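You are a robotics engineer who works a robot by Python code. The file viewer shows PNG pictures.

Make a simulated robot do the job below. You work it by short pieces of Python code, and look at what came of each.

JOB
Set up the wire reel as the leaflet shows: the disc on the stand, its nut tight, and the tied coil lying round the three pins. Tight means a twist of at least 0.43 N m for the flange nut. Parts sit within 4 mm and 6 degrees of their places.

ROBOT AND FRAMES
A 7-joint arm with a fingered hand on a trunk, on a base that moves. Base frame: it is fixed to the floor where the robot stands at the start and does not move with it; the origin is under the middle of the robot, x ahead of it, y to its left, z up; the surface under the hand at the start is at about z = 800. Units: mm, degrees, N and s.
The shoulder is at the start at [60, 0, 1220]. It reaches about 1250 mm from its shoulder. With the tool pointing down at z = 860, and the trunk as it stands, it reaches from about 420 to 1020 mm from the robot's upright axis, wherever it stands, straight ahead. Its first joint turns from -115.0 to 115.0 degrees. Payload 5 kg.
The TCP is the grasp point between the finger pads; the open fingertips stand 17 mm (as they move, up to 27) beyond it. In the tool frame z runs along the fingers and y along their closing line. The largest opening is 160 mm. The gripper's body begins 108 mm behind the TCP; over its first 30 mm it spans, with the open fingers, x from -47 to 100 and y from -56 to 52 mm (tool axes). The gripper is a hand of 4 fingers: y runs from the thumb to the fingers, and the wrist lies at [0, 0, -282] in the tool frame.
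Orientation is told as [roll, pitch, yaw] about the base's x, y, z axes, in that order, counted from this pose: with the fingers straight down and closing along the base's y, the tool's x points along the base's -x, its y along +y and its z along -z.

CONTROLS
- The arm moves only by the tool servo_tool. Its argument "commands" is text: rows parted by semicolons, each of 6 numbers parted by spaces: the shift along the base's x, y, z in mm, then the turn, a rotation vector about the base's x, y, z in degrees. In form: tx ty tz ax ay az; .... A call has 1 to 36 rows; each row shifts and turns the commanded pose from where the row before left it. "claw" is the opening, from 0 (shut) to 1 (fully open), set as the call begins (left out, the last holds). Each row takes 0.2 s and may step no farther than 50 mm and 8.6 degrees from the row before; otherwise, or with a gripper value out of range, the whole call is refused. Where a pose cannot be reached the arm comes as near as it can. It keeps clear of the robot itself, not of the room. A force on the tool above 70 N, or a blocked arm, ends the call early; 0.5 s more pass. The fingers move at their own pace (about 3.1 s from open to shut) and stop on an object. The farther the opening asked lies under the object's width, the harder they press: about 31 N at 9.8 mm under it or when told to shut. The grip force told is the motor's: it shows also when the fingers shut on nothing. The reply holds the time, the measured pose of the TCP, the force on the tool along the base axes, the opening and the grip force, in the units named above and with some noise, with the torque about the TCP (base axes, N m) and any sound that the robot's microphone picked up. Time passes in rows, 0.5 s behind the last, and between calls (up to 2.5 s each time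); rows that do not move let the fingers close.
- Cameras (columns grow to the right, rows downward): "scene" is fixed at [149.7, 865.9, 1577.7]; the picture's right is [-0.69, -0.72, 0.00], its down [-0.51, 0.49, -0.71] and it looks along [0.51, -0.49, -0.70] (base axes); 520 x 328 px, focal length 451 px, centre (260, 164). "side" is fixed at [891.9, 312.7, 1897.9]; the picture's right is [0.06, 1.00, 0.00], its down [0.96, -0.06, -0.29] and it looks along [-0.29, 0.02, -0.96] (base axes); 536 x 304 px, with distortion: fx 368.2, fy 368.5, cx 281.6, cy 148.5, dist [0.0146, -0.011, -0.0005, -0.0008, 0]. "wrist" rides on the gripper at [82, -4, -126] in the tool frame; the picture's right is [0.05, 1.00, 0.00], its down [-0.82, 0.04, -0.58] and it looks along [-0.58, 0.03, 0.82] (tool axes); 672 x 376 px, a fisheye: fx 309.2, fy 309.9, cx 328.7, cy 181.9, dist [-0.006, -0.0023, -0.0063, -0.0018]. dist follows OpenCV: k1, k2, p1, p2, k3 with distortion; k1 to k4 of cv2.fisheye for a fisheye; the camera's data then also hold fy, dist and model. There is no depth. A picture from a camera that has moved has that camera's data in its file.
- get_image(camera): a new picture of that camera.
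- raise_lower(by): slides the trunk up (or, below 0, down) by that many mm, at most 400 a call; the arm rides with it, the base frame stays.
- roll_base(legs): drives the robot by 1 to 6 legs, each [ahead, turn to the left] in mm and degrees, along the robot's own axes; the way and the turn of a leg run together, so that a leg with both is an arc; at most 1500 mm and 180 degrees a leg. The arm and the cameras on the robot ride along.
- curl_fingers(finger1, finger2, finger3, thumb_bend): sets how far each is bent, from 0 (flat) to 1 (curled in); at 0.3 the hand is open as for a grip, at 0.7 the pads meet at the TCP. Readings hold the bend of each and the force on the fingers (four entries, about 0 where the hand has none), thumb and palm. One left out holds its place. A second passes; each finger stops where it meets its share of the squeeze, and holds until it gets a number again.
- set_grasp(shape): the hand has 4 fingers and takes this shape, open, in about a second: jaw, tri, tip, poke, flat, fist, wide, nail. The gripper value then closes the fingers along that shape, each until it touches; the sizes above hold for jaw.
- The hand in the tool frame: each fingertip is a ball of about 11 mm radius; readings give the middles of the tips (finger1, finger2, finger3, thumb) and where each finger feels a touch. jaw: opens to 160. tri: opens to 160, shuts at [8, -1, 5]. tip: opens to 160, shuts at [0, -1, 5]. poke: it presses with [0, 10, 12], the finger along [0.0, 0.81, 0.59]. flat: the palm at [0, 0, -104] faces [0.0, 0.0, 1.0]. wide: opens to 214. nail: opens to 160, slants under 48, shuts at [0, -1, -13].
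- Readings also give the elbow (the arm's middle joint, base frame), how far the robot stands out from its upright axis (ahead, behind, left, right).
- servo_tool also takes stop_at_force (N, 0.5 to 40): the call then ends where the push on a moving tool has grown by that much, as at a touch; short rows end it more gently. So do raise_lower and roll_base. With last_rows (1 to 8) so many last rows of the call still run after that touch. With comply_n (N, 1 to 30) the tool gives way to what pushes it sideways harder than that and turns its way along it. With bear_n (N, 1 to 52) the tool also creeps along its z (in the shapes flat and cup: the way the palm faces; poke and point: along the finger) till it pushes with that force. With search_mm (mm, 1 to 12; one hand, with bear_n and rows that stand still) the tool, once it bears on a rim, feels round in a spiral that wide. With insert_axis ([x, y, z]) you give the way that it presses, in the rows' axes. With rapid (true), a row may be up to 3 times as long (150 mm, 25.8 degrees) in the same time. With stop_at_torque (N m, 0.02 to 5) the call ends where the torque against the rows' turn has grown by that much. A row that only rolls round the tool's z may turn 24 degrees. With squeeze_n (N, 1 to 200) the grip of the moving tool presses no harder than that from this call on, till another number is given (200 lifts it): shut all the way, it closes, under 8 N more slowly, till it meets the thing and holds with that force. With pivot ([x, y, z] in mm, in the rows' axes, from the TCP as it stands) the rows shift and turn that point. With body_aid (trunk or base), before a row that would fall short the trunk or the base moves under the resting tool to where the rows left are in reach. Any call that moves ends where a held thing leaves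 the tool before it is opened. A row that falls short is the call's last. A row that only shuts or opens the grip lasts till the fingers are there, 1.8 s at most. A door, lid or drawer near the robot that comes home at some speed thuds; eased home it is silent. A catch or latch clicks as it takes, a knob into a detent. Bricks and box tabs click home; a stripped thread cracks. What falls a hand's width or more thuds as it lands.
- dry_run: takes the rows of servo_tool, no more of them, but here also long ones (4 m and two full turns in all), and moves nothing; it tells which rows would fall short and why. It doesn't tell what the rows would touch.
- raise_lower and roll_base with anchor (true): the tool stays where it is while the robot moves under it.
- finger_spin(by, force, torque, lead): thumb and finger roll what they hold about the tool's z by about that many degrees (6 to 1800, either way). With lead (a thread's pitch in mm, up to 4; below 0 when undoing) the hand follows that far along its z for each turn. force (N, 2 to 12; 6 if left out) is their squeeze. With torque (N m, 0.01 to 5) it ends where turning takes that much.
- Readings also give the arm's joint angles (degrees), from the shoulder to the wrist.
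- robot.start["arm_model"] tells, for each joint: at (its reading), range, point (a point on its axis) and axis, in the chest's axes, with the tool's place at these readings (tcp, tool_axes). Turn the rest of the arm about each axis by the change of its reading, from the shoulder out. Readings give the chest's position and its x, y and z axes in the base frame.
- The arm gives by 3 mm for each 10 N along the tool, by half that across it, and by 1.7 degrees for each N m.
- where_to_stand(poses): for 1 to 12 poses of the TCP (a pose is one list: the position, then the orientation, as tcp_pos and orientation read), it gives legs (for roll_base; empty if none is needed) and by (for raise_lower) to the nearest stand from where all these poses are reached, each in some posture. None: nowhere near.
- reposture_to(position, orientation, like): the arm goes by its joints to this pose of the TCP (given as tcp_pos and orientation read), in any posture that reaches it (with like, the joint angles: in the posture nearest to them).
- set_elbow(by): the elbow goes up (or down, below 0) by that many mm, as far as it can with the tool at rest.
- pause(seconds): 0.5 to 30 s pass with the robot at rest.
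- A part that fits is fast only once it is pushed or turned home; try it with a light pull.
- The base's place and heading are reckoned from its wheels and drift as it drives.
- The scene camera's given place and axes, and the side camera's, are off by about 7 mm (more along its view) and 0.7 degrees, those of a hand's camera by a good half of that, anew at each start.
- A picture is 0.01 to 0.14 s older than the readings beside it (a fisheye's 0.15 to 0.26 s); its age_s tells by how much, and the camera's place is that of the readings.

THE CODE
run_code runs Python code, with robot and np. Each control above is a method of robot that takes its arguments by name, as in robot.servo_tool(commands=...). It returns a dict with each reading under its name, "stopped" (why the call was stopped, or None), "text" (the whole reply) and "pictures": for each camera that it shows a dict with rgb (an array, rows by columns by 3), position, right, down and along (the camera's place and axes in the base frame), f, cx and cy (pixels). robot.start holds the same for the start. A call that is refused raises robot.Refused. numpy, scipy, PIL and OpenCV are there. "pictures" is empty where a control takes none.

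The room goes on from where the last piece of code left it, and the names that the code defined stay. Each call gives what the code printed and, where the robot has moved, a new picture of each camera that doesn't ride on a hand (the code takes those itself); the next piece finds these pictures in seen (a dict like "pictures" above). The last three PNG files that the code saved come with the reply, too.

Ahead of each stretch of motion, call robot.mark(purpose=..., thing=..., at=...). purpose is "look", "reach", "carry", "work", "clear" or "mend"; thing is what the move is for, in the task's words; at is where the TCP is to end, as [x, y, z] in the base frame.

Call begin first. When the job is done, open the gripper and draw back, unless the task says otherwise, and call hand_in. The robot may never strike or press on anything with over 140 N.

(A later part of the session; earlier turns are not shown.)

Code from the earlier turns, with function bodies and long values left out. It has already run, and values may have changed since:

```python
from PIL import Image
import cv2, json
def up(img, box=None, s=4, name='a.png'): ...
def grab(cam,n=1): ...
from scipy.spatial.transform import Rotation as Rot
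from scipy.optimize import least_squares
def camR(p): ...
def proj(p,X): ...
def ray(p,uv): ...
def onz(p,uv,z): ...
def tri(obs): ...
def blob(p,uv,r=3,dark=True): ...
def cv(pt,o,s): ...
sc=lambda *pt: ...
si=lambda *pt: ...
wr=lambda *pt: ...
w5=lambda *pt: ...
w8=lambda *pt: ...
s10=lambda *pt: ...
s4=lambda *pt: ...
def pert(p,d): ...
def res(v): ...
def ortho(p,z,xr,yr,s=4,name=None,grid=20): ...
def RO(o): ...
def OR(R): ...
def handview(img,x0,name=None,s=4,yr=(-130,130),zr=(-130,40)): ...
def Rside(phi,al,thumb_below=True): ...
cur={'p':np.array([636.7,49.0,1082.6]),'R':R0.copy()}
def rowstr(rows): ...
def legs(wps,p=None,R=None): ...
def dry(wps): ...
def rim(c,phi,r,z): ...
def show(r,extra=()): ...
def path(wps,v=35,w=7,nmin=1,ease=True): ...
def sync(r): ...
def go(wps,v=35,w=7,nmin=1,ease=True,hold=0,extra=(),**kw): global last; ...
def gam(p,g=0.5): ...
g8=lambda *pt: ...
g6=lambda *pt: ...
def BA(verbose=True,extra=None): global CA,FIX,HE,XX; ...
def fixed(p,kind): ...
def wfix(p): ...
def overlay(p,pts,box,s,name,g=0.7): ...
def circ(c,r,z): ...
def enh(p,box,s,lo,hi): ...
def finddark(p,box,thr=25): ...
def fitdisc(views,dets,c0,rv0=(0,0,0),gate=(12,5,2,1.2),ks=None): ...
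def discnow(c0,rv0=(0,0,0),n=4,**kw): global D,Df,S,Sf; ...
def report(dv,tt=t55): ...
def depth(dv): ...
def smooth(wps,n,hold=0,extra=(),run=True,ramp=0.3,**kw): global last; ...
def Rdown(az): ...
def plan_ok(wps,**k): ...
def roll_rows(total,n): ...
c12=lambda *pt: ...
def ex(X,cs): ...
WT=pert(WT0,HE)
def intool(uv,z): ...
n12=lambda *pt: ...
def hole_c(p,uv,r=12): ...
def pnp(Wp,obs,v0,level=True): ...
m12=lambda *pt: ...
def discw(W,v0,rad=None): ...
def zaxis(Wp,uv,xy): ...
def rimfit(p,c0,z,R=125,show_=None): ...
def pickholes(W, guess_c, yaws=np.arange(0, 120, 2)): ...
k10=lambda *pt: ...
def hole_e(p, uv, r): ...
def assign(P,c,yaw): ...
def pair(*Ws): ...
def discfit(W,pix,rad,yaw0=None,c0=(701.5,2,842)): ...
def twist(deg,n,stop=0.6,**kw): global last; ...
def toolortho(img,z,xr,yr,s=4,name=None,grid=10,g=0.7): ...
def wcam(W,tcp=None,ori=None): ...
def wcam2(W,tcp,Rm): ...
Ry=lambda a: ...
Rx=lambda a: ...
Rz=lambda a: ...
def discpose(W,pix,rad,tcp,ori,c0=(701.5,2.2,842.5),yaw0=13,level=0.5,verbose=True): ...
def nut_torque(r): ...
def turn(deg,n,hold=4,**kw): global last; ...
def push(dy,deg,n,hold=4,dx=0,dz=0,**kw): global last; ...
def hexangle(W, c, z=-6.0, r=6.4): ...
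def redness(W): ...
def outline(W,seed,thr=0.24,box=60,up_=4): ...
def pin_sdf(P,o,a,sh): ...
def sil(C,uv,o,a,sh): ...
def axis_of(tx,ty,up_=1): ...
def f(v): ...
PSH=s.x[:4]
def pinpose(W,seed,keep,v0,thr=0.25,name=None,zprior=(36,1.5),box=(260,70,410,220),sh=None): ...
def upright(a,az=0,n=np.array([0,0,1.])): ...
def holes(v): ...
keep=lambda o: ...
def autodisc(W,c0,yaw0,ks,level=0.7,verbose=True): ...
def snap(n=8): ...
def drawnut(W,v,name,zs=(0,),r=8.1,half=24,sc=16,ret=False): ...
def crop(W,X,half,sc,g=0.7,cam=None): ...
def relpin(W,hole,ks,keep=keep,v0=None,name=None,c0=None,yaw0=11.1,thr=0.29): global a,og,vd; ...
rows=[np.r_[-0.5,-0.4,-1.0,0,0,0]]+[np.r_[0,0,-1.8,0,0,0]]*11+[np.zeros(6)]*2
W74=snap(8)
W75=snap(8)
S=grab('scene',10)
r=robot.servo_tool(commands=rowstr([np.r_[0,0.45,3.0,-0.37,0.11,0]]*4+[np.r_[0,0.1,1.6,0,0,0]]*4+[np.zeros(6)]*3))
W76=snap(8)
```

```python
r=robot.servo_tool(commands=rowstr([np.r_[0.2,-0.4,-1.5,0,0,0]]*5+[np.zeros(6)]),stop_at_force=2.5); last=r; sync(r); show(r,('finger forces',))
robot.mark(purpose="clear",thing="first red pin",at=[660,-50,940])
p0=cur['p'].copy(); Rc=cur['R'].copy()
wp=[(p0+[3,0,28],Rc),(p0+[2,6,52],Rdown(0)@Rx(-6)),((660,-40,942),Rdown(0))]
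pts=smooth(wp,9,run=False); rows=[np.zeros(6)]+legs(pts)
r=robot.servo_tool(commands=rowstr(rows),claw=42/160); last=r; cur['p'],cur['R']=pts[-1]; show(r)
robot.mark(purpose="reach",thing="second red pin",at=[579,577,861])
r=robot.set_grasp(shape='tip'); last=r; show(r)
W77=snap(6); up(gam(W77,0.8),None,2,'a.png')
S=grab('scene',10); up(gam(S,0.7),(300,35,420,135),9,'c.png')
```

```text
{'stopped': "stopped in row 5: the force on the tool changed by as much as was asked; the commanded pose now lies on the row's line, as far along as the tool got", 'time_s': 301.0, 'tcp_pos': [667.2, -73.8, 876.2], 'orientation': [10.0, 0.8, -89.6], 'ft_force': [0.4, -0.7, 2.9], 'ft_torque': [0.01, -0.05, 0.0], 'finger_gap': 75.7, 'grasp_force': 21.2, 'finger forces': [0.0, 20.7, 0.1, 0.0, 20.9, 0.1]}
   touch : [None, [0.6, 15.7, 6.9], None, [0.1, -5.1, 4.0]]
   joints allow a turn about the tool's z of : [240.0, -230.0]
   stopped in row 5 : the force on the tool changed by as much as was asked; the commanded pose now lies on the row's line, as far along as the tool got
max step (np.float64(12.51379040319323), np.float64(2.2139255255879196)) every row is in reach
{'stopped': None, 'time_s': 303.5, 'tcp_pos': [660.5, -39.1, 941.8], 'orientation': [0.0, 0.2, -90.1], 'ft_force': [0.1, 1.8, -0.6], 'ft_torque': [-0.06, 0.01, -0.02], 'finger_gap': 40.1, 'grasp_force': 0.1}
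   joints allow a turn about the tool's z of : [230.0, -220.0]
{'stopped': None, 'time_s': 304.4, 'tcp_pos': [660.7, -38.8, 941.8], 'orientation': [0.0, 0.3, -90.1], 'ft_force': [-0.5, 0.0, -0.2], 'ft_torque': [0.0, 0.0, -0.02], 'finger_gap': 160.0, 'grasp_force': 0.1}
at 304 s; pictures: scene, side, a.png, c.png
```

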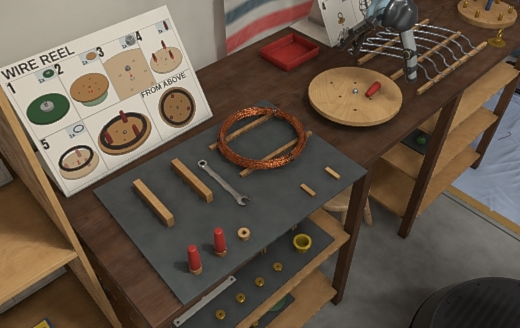

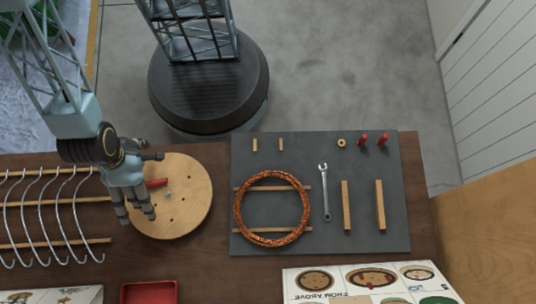

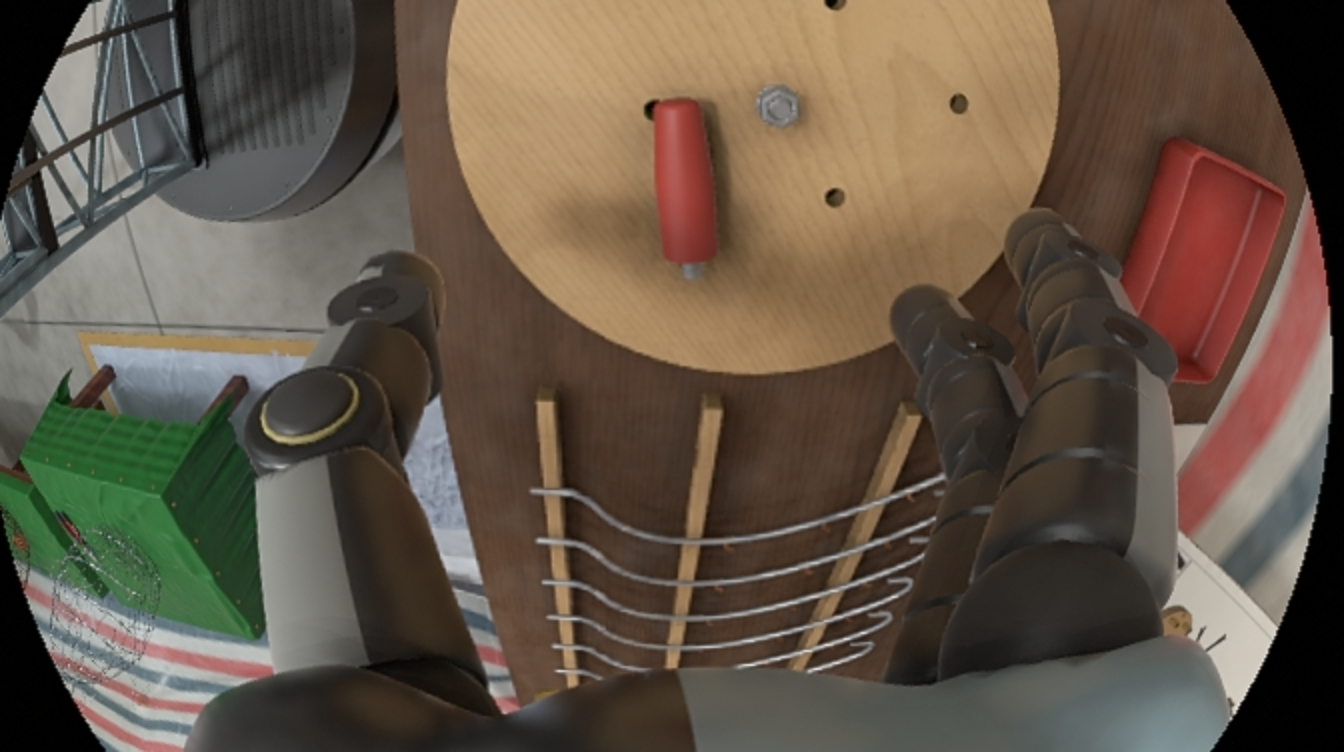

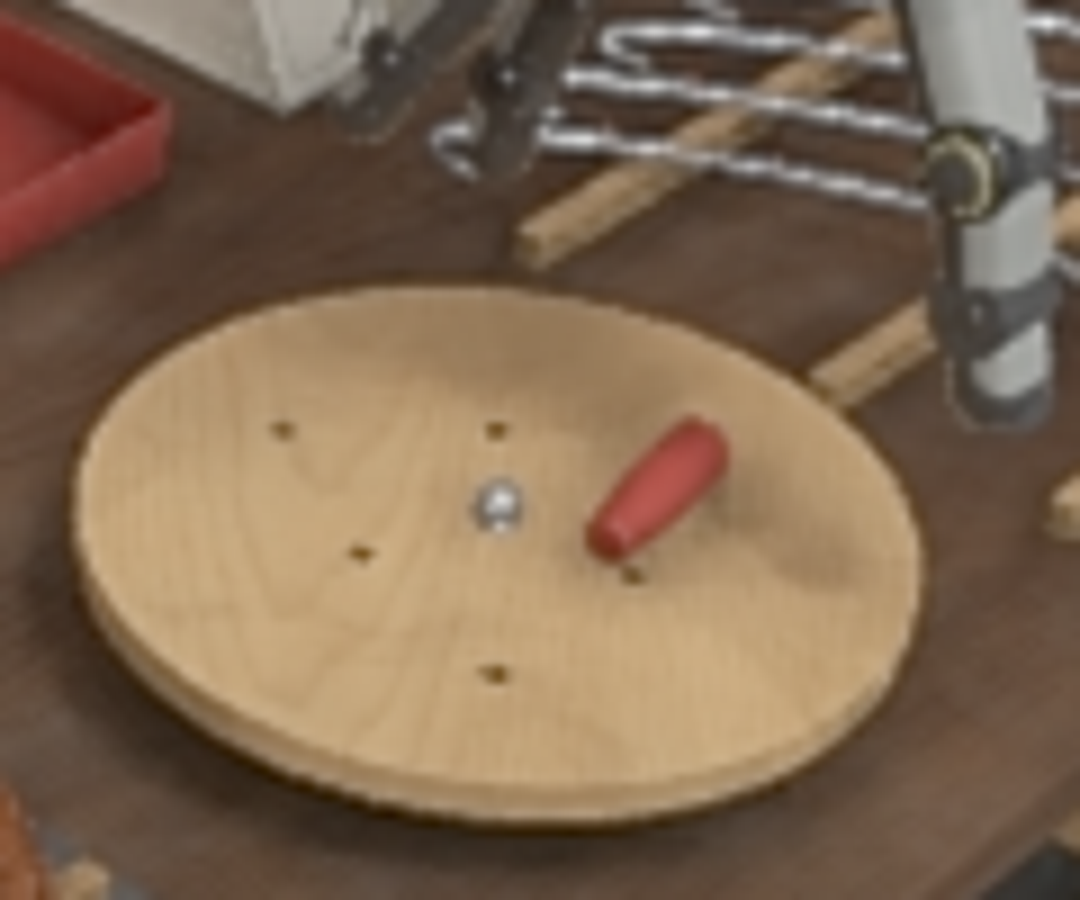

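```python
robot.mark(purpose="mend",thing="first red pin (lying on the disc)",at=[670,-35,860])
W78=snap(8); up(gam(W78,0.8),None,2,'a.png')
S=grab('scene',10); up(gam(S,0.7),(300,35,420,135),9,'c.png')
print(W78['age_s'])
```

```text
0.25
at 304 s; pictures: a.png, c.png
```

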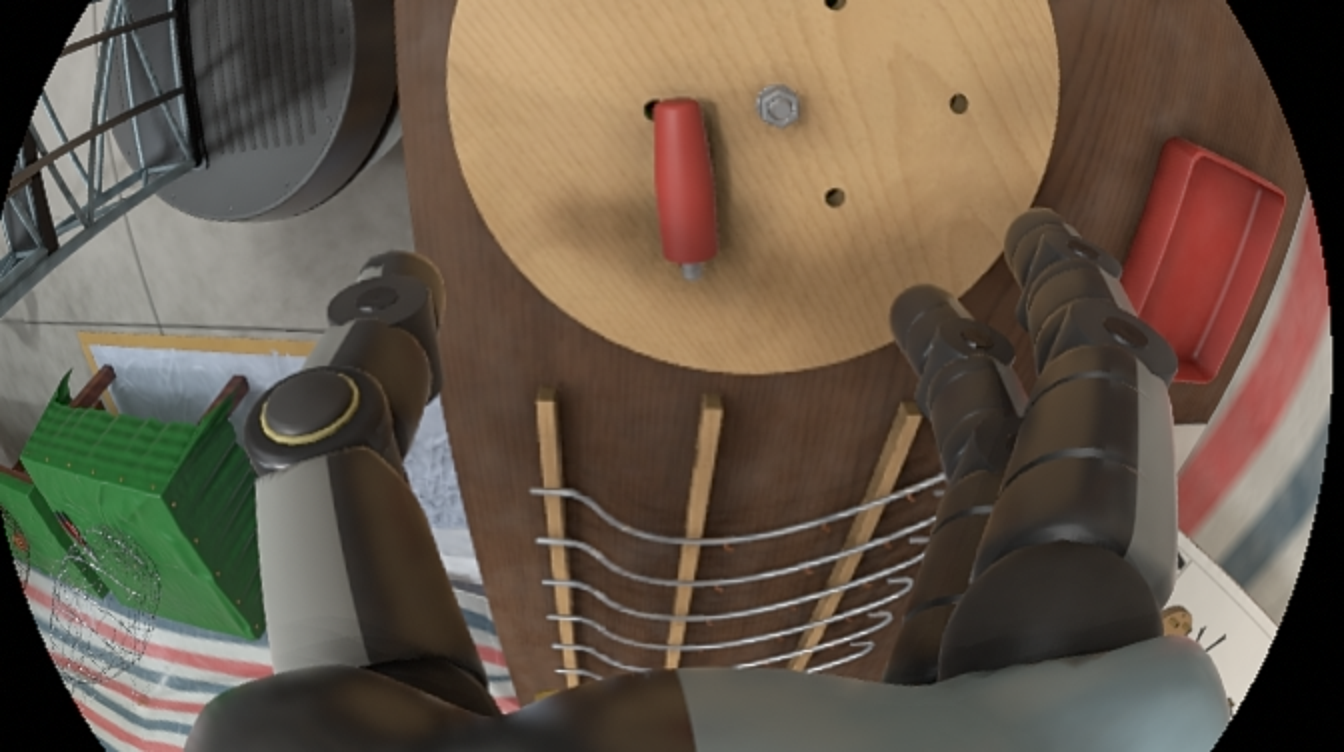

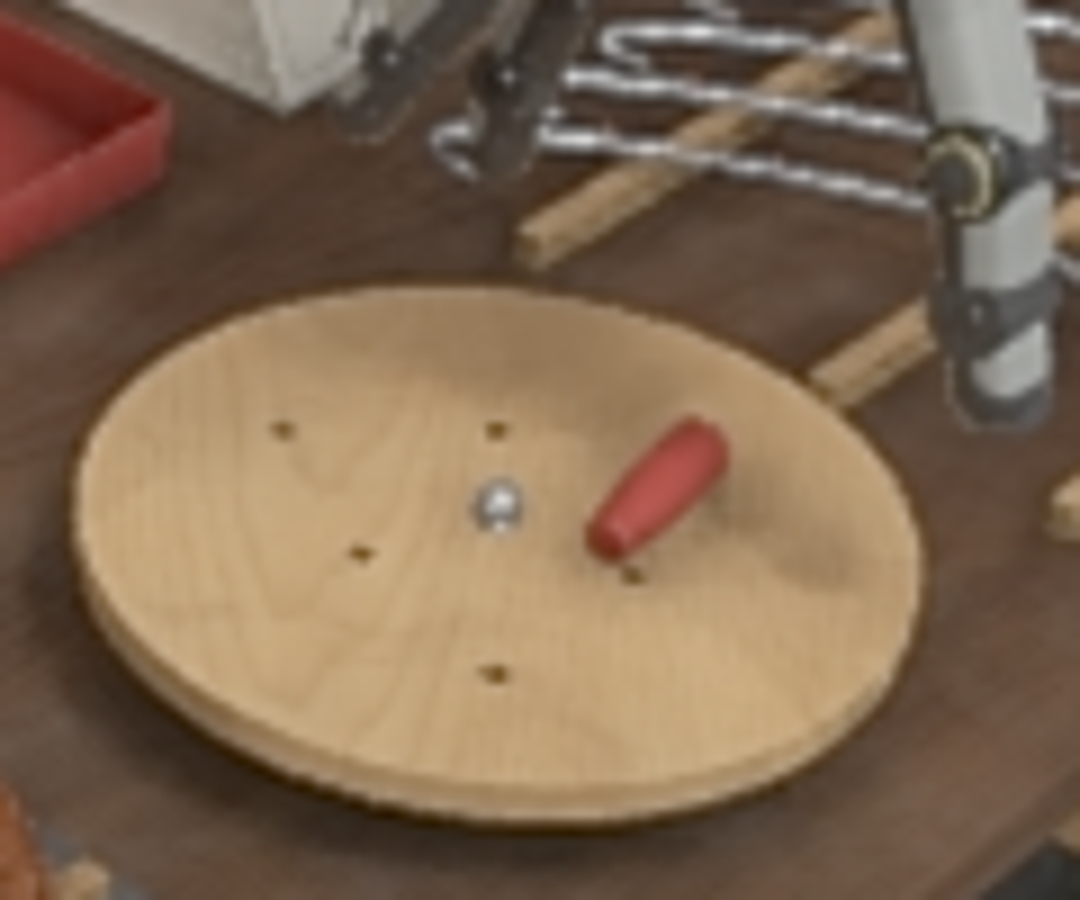

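```python
vd=autodisc(W78,np.array([701.5,-2,842.8]),10.7,['i_r','o_far'],level=0.5)
C78=wcam2(W78,W78['tcp'],RO(W78['ori']))
o=outline(W78,(343,90),0.29,box=70)[::3]; o=o[~((o[:,0]<331)&(o[:,1]<62))]
def f(v): 
    a_=np.array([np.cos(np.radians(v[2])),np.sin(np.radians(v[2])),np.radians(v[4])]); a_/=np.linalg.norm(a_)
    return np.r_[sil(C78,o,np.r_[v[:2],v[3]],a_,PSH)/0.15,(v[3]-vd[2]-10.1)/0.2,v[4]/0.5]
s=least_squares(f,[671,-66,93,853,0],loss='cauchy',f_scale=1.5); print(s.x,np.sqrt(np.median(s.fun**2))*0.15)
pl=np.r_[s.x[:2],s.x[3]]; paz=s.x[2]; pa=np.array([np.cos(np.radians(paz)),np.sin(np.radians(paz)),0])
print('peg end',onz(C78,[(346,138.5)],pl[2]), 'holes',holes(vd))
GP=pl+29*pa
RG=Rdown(paz-90)@Ry(-30); print(RG.round(2),OR(RG))
```

```text
disc [701.7   -2.46 843.17   0.3    0.22  10.51] ['i_r', 'o_far'] nrim 69 res [ 0.1 -0.2 -0.2  0.1] rim rms 0.6944708943249676
[671.83 -58.77  98.75 860.66   3.71] 0.14779298742892888
peg end [[673.64 -69.96 860.66]] holes {'o_far': array([775.67,   7.95, 842.95]), 'o_r': array([673.72, -71.72, 842.91]), 'o_l': array([655.7 ,  56.4 , 843.65]), 'i_near': array([656.35,  -8.84, 843.31]), 'i_r': array([729.9 , -38.54, 842.87]), 'i_l': array([718.85,  40.01, 843.33])}
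[[-0.13  0.99  0.08]
 [ 0.86  0.15 -0.49]
 [-0.5   0.   -0.87]] [  0.   -30.   -81.25]
at 304 s; pictures: none, as the robot has not moved
```

```python
def f(v): 
    a_=np.array([np.cos(np.radians(v[2])),np.sin(np.radians(v[2])),0])
    return sil(C78,o,np.r_[v[:2],vd[2]+10],a_,v[3:7])/0.15
s=least_squares(f,[671,-66,98,10.2,30,7.7,61],loss='cauchy',f_scale=1.5); print(s.x,np.sqrt(np.median(s.fun**2))*0.15)
pl=np.r_[s.x[:2],vd[2]+10]; paz=s.x[2]; pa=np.array([np.cos(np.radians(paz)),np.sin(np.radians(paz)),0]); Lp=s.x[6]
print('peg end',onz(C78,[(346,138.5)],pl[2]))
Sf=fixed(S,'scene'); Sf['rgb']=S['rgb']; overlay(Sf,[pl,pl+pa*Lp,vd[:3]+[0,0,8],holes(vd)['i_near'],holes(vd)['o_l']],(340,65,400,115),16,'b.png')
up(gam(W78,0.8),(305,35,385,150),9,'a.png')
```

```text
[672.43 -62.42  98.64  10.83  30.21   7.85  59.57] 0.07134035984370451
peg end [[674.29 -73.78 853.17]]
at 304 s; pictures: b.png, a.png
```

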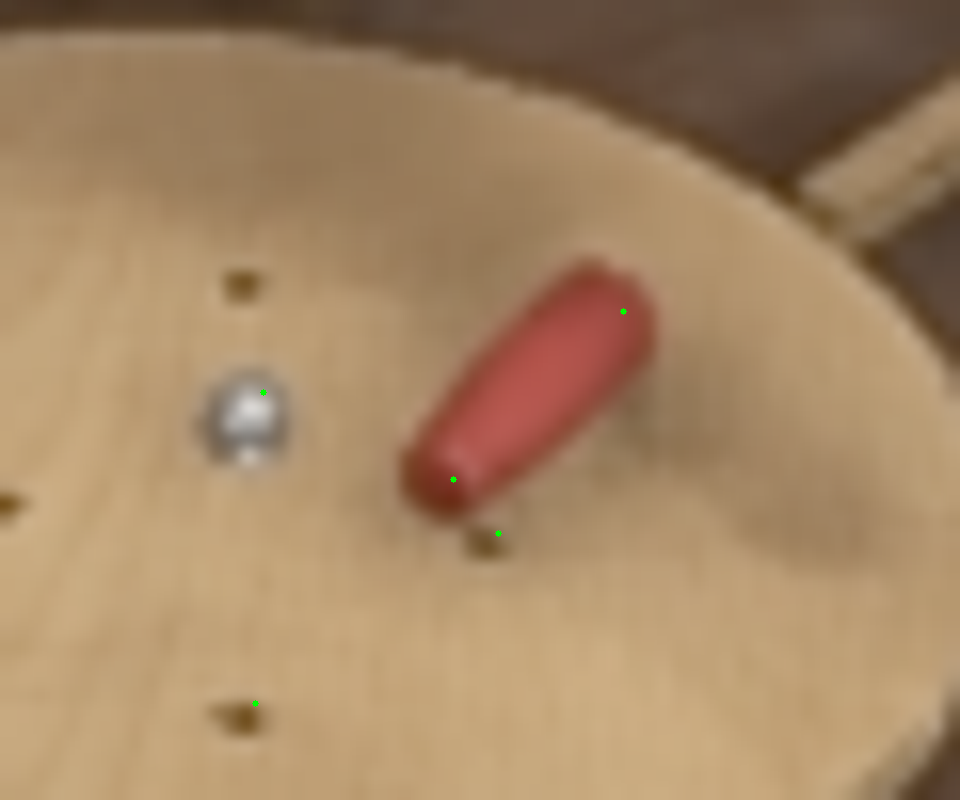

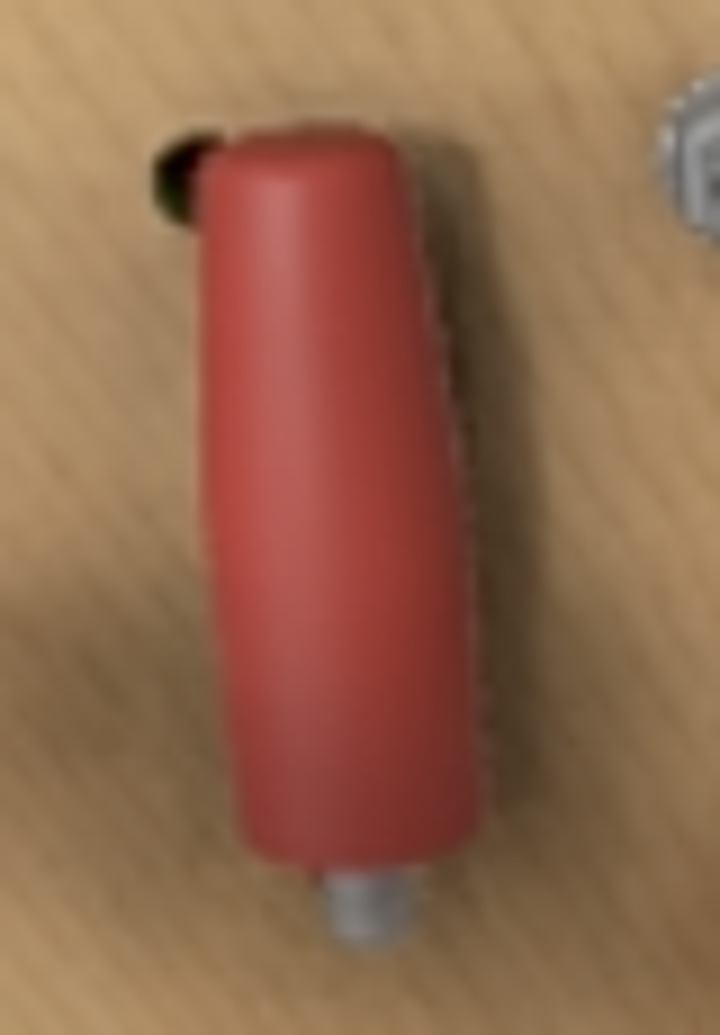

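```python
PSH=np.array([10.6,29.8,7.7,59.8])
GP=np.r_[pl[:2],vd[2]+11]+29*pa; PC=np.array([0,-1.1,5.0])
RG=Rdown(paz-90)@Ry(-27)
tg=GP+[0,0,2.5]-RG@PC
RU=Rdown(-15)@Ry(63)
tu=np.array([673.7,-71.7,843+29+28])-RU@PC
print(tg,tu,OR(RG),OR(RU))
wp=[(tg+[0,0,30],RG),(tg,RG),(tg+[0,-5,35],RG),(tg+[3,-20,55],Rdown(0)@Ry(20)),(tu,RU),(tu-[0,0,28],RU)]
r=robot.dry_run(commands=rowstr(legs(wp))); print(r['text'])
```

```text
[668.82 -31.34 861.12] [673.61 -76.29 902.27] [  0.   -27.   -81.36] [   0.   63. -105.]
every row is in reach
fingertips at the last pose, as now bent (base frame): [[789.0, -99.0, 904.0], [761.0, -92.0, 870.0], [787.0, -133.0, 854.0], [589.0, -46.0, 872.0]]
at 304 s; pictures: scene, side
```

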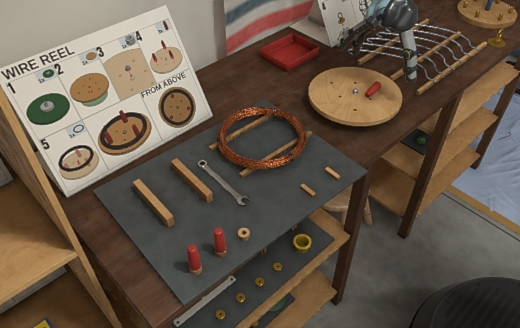

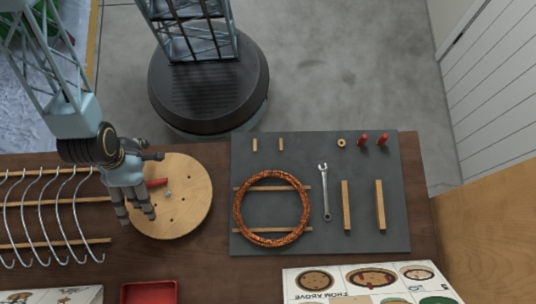

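```python
r=smooth([(tg+[0,0,30],RG)],11,hold=4,claw=38/160,extra=('fingertips','joint angles'))
W79=snap(8); up(gam(W79,0.8),None,2,'a.png')
```

```text
{'stopped': None, 'time_s': 307.6, 'tcp_pos': [669.7, -29.3, 890.4], 'orientation': [0.0, -27.0, -81.6], 'ft_force': [-0.3, -0.1, 1.0], 'ft_torque': [-0.03, 0.01, 0.0], 'finger_gap': 38.0, 'grasp_force': 0.0, 'fingertips': [[29.6, 123.1, -11.9], [0.6, 28.5, 6.6], [-30.0, 124.5, -14.5], [0.4, -31.9, 4.3]], 'joint angles': [-28.2, 46.6, -23.6, 113.1, -23.0, 26.0, 23.9]}
   mean force : [-0.14, 0.52, 0.23]
   joints allow a turn about the tool's z of : [220.0, -230.0]
  cmd [668.82 -31.34 891.12] [ -0.   -27.   -81.36]
at 308 s; pictures: scene, side, a.png
```

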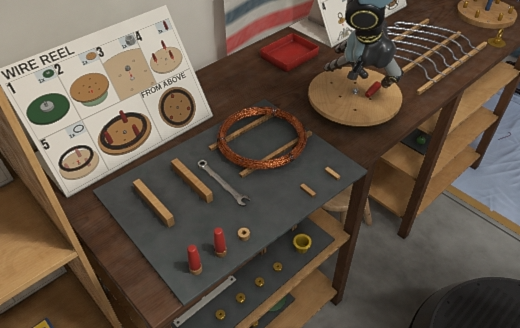

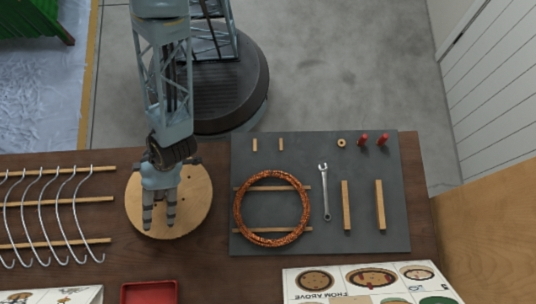

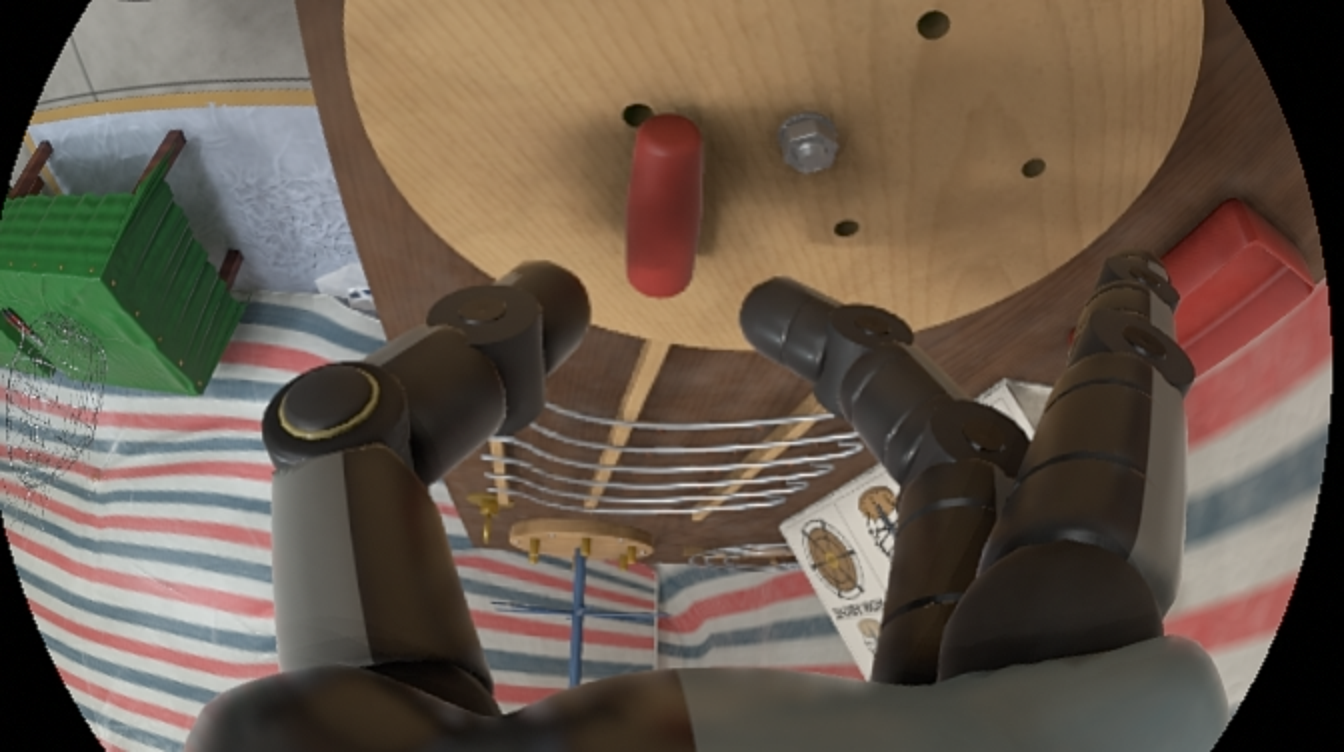

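```python
vd=discpose(W79,[(466.5,12),(516.5,83.5),(423,114)],[13,10,10],W79['tcp'],W79['ori'],c0=(701.7,-2,843),yaw0=10.5,level=0.5)
C79=wcam2(W79,W79['tcp'],RO(W79['ori']))
o=outline(W79,(332,100),0.29,box=70)[::3]; o=o[~((o[:,0]<328)&(o[:,1]<66))]
def f(v): 
    a_=np.array([np.cos(np.radians(v[2])),np.sin(np.radians(v[2])),0])
    return sil(C79,o,np.r_[v[:2],vd[2]+10.8],a_,PSH)/0.15
s=least_squares(f,[672,-62,98.6],loss='cauchy',f_scale=1.5); print(s.x,np.sqrt(np.median(s.fun**2))*0.15)
pl=np.r_[s.x[:2],vd[2]+10.8]; paz=s.x[2]; pa=np.array([np.cos(np.radians(paz)),np.sin(np.radians(paz)),0])
GP=pl+29*pa; now=np.array(W79['tcp'])+RO(W79['ori'])@PC; d=GP+[0,0,2.0]-now; print(d)
```

```text
disc [702.76  -1.68 842.85   0.03   0.12  10.32] ['i_l', 'o_far', 'i_r'] nrim 59 res [ 0.   0.  -0.2 -0.   0.2 -0.2] rim rms 0.44520623662547343
[673.58 -61.67  98.75] 0.2401561924053759
[  0.22  -1.31 -30.3 ]
at 308 s; pictures: none, as the robot has not moved
```

```python
r=go([(cur['p']+d,RG)],v=6,hold=2,stop_at_force=2.0,extra=('finger forces',))
W80=snap(4); up(gam(W80,0.8),None,2,'a.png')
```

```text
{'stopped': "stopped in row 9: the force on the tool changed by as much as was asked; the commanded pose now lies on the row's line, as far along as the tool got", 'time_s': 309.9, 'tcp_pos': [669.2, -30.8, 862.0], 'orientation': [-0.1, -26.9, -81.6], 'ft_force': [-0.1, 0.0, 1.2], 'ft_torque': [0.01, 0.01, -0.02], 'finger_gap': 38.3, 'grasp_force': 0.1, 'finger forces': [0.0, 0.0, 0.1, 0.0, 1.4, 0.0]}
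   touch : [None, None, None, [7.8, -35.9, 18.1]]
   joints allow a turn about the tool's z of : [220.0, -230.0]
   stopped in row 9 : the force on the tool changed by as much as was asked; the commanded pose now lies on the row's line, as far along as the tool got
  cmd [669.2 -30.8 862. ] [ -0.1 -26.9 -81.6]
at 310 s; pictures: scene, side, a.png
```

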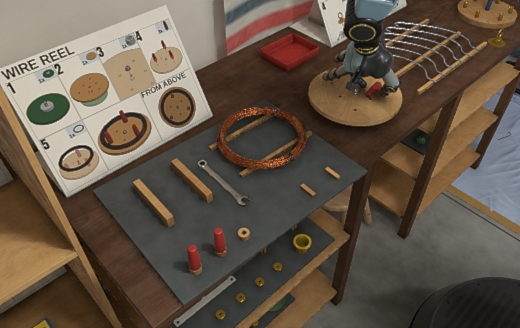

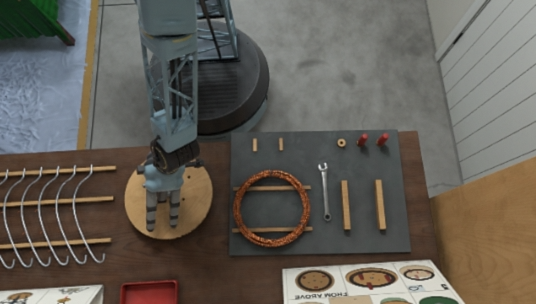

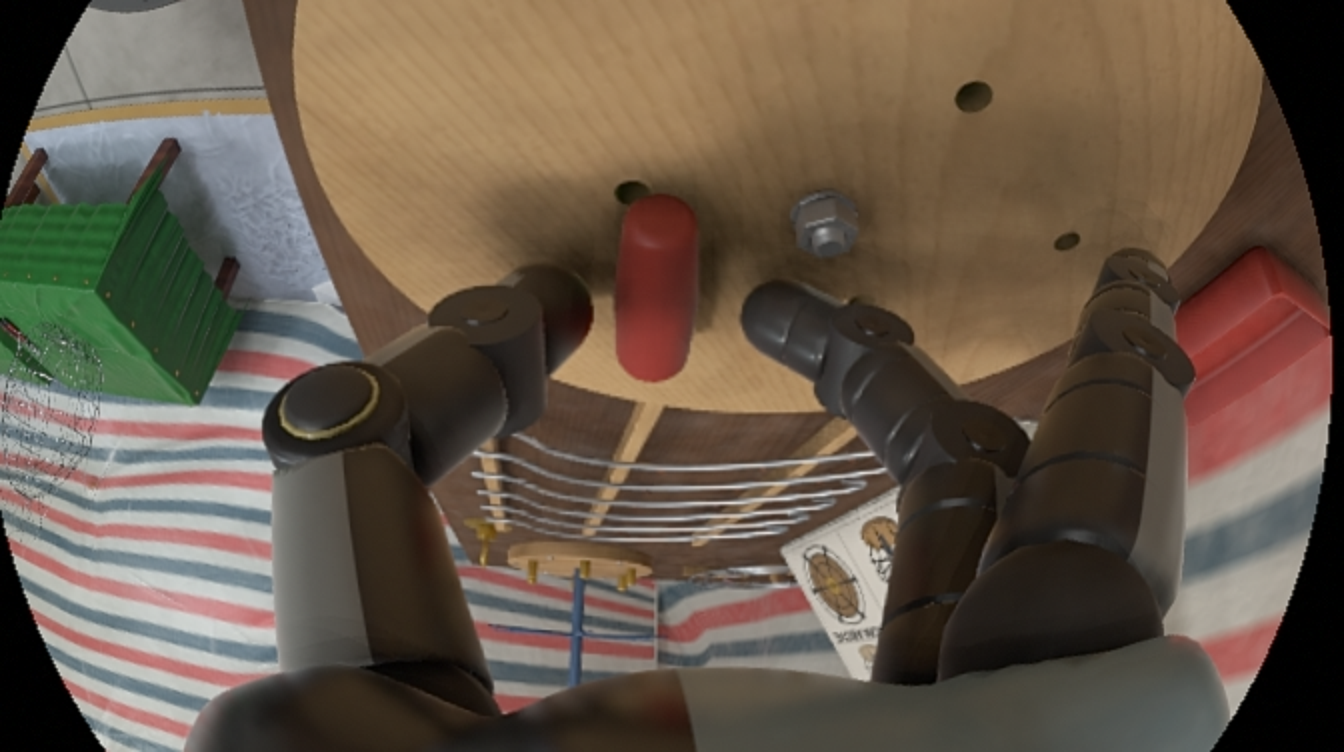

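```python
r=robot.servo_tool(commands=rowstr([np.zeros(6)]*6),claw=0,squeeze_n=10); last=r; sync(r); show(r,('finger forces','fingertips','mean force','bend'))
W81=snap(4); up(gam(W81,0.8),None,2,'a.png')
```

```text
{'stopped': None, 'time_s': 312.4, 'tcp_pos': [669.1, -29.6, 862.4], 'orientation': [0.7, -26.7, -82.0], 'ft_force': [0.7, 0.6, 3.0], 'ft_torque': [0.13, -0.34, 0.0], 'finger_gap': 16.9, 'grasp_force': 9.5, 'finger forces': [3.1, 8.6, 0.0, 0.0, 9.0, 0.1], 'fingertips': [[30.1, 105.6, -0.9], [0.1, 16.8, 6.6], [-29.5, 95.7, 3.2], [-0.5, -21.4, 4.2]], 'mean force': [-0.11, -0.12, 2.28], 'bend': [0.18, 0.67, 0.26, 0.65]}
   touch : [[35.3, 105.3, 7.1], [0.9, 9.0, 7.4], None, [1.8, -12.7, 7.4]]
   joints allow a turn about the tool's z of : [220.0, -230.0]
at 312 s; pictures: scene, side, a.png
```

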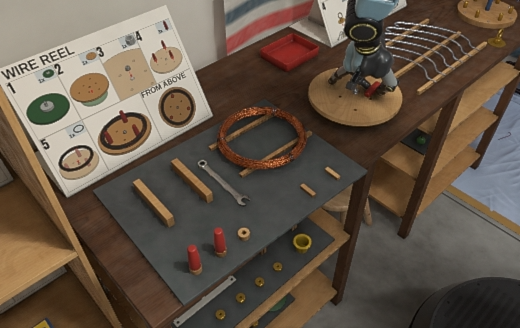

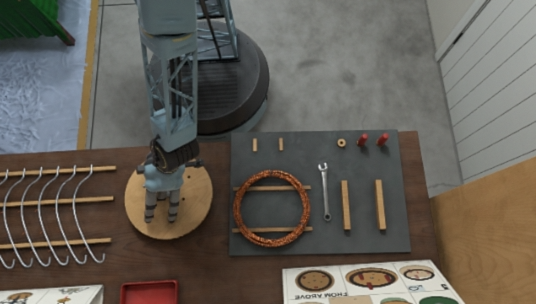

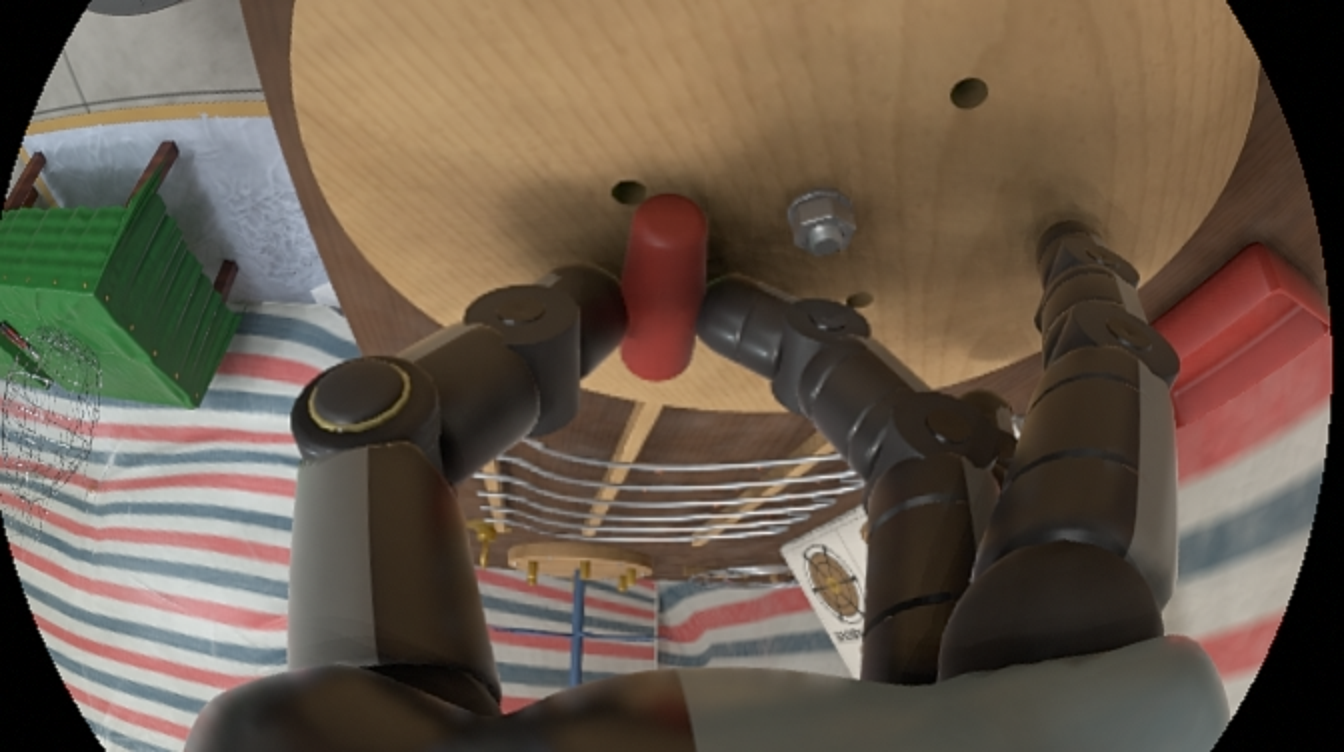

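```python
robot.mark(purpose="mend",thing="first red pin (back into its hole)",at=[673,-76,874])
PC2=np.array([1.0,-1.8,7.0])
RU=Rdown(-35)@Ry(63)
tu=np.array([674.3,-71.2,843+29+28])-RU@PC2
p0=cur['p'].copy()
wp=[(p0+[0,-1,22],RG),(p0+[2,-14,44],Rdown(-3)@Ry(-2)),(tu+[0,8,6],Rdown(-27)@Ry(46)),(tu,RU)]
smooth(wp,22,run=False,hold=3,ramp=0.22)
r=smooth(wp,22,hold=3,ramp=0.22,extra=('finger forces','fingertips','joint angles'))
W82=snap(10); up(gam(W82,0.8),None,2,'a.png')
S=grab('scene',10); up(gam(S,0.7),(330,25,450,125),9,'c.png')
```

```text
max step (np.float64(14.261315859957584), np.float64(5.621868148274748)) every row is in reach
{'stopped': None, 'time_s': 317.5, 'tcp_pos': [672.0, -78.8, 902.4], 'orientation': [0.2, 62.8, -124.4], 'ft_force': [0.1, -1.2, -0.5], 'ft_torque': [-0.02, 0.03, 0.0], 'finger_gap': 16.1, 'grasp_force': 5.2, 'finger forces': [0.0, 3.9, 0.0, 0.0, 3.7, 0.0], 'fingertips': [[30.2, 101.1, 1.7], [0.1, 16.8, 6.6], [-29.8, 101.5, 2.1], [-0.5, -21.4, 4.2]], 'joint angles': [76.0, 76.0, 54.4, 116.4, 26.0, 18.9, -38.7]}
   mean force : [0.02, -0.17, 0.13]
   touch : [None, [0.0, 8.7, 8.1], None, [2.4, -12.9, 7.6]]
   joints allow a turn about the tool's z of : [250.0, -210.0]
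  cmd [671.94 -77.71 902.29] [   0.   63. -125.]
at 318 s; pictures: scene, side, a.png, c.png
```

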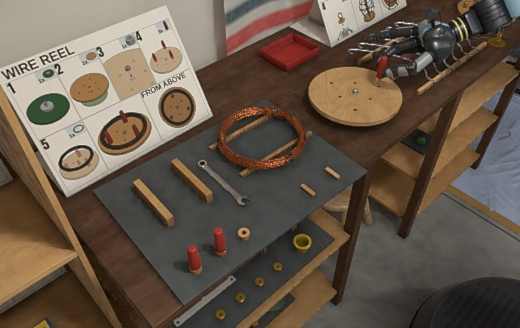

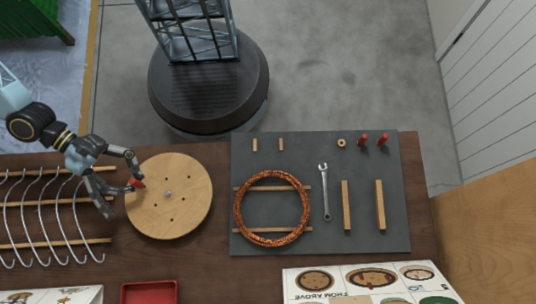

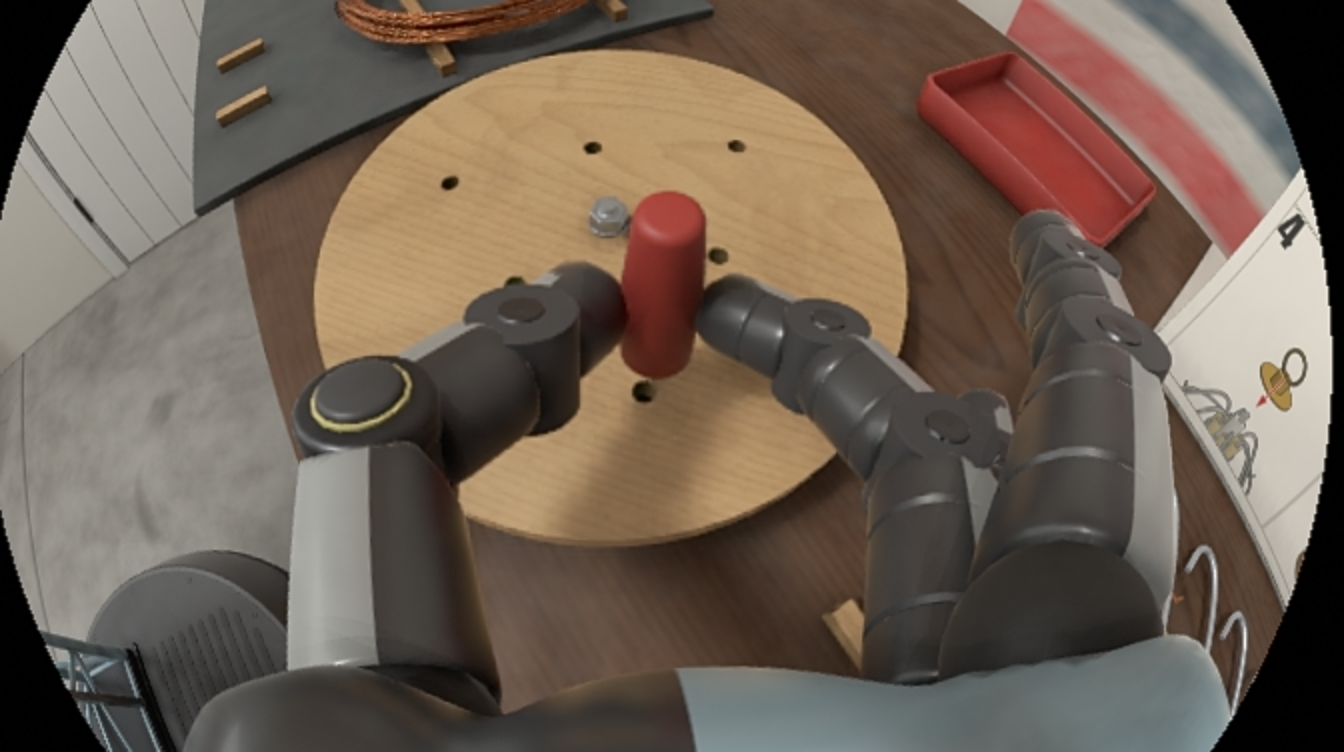

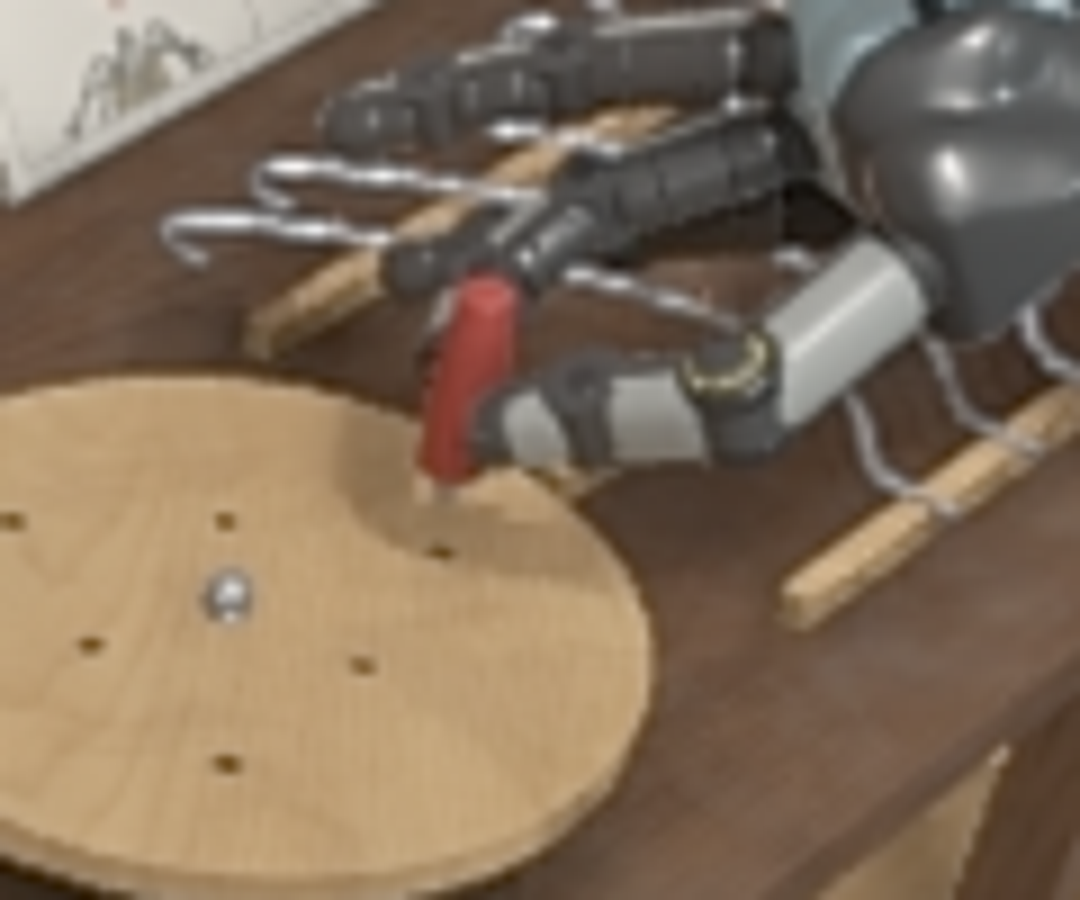

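```python
def pinfit(W,seed,keep,o0,a0,thr=0.29,depth=None,name=None,box=(280,80,390,210)):
    """pin pose in tool frame; depth=(range of mid point from camera, sigma)"""
    o=outline(W,seed,thr,box=75)[::3]; o=o[keep(o)]
    a0=np.array(a0,float); a0/=np.linalg.norm(a0); e1=np.cross(a0,[0,1,0]); e1/=np.linalg.norm(e1); e2=np.cross(a0,e1)
    def un(v):
        a_=a0+np.radians(v[3])*e1+np.radians(v[4])*e2; return v[:3],a_/np.linalg.norm(a_)
    def f(v):
        og_,a_=un(v); r=sil(WT,o,og_,a_,PSH)/0.15; r=np.sign(r)*np.sqrt(2.25*np.log1p(r*r/2.25))
        return np.r_[r,[] if depth is None else [(np.linalg.norm(og_+30*a_-WT['position'])-depth[0])/depth[1]*5]]
    s=least_squares(f,np.r_[o0,0,0]); og_,a_=un(s.x)
    print('pin in tool',og_.round(2),a_.round(3),'mid',(og_+30*a_).round(1),'range',np.linalg.norm(og_+30*a_-WT['position']).round(1),'rms',round(np.sqrt(np.median(s.fun**2))*0.15,3))
    if name:
        sc=8; im=np.array(Image.fromarray(gam(W,0.7)).crop(box).resize(((box[2]-box[0])*sc,(box[3]-box[1])*sc),Image.BICUBIC))
        for q,e in zip(o,s.fun): cv2.circle(im,tuple(int(x) for x in (q-box[:2]+0.5)*sc),2,(0,255,0) if abs(e)<1.8 else (0,160,255),-1)
        Image.fromarray(im).save(name)
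    return og_,a_
k2=lambda o: ~((o[:,1]>136)&(o[:,1]<170))
a0=np.array([0.891,0,-0.454]); o0=np.array([1.5,-2,10])-29*a0
v81=discpose(W81,[(484.5,46),(314,96),(429.5,150)],[13,12,9],W81['tcp'],W81['ori'],c0=(702.7,-1.7,843),yaw0=10.3,level=3)
og1,a1=pinfit(W81,(332,140),k2,o0,a0)
Rm=RO(W81['ori']); m=np.array(W81['tcp'])+Rm@(og1+15*a1); n_=Rot.from_rotvec(np.radians([v81[3],v81[4],0])).apply([0,0,1]); print('axis over disc',(m-v81[:3])@n_,'slope',np.degrees((Rm@a1)@n_))
vd=discpose(W82,[(224.5,91),(296,73.5),(368,72.5),(359,127.5),(321.5,195.5)],[7.5,7,7,7,8],W82['tcp'],W82['ori'],c0=(702.7,-1.7,843),yaw0=10.3,level=3)
og,a=pinfit(W82,(332,140),k2,o0,a0,name='a.png')
Rm=RO(W82['ori']); ob=np.array(W82['tcp'])+Rm@og; ab=Rm@a; h=holes(vd)['o_r']; print('shoulder over disc',ob[2]-h[2],'lean',np.degrees(ab[:2]),'tip-hole',ob-11*ab-h)
```

```text
disc [701.6   -1.41 844.25   0.31  -0.18  10.69] ['i_l', 'i_near', 'i_r'] nrim 54 res [-0.1  0.   0.7 -0.1 -0.   0.1] rim rms 1.1978321191066486
pin in tool [-23.13  -1.49  18.55] [ 0.88  0.01 -0.47] mid [ 3.3 -1.1  4.3] range 155.4 rms 0.075
axis over disc 12.702960604598905 slope 1.3102686999493218
disc [700.15  -0.88 840.27   0.56  -0.02  10.99] ['o_l', 'i_l', 'o_far', 'i_r', 'o_r'] nrim 86 res [ 0.1  0.2  0.   0.2 -0.1  0.3 -0.3  0.1  0.1  0. ] rim rms 0.2806098931635353
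pin in tool [-24.46  -1.38  21.56] [ 0.89  0.01 -0.46] mid [ 2.2 -1.1  7.8] range 159.0 rms 0.075
shoulder over disc 31.208956867488496 lean [ 0.35 -0.28] tip-hole [ 2.61 -1.04 20.21]
at 318 s; pictures: a.png
```

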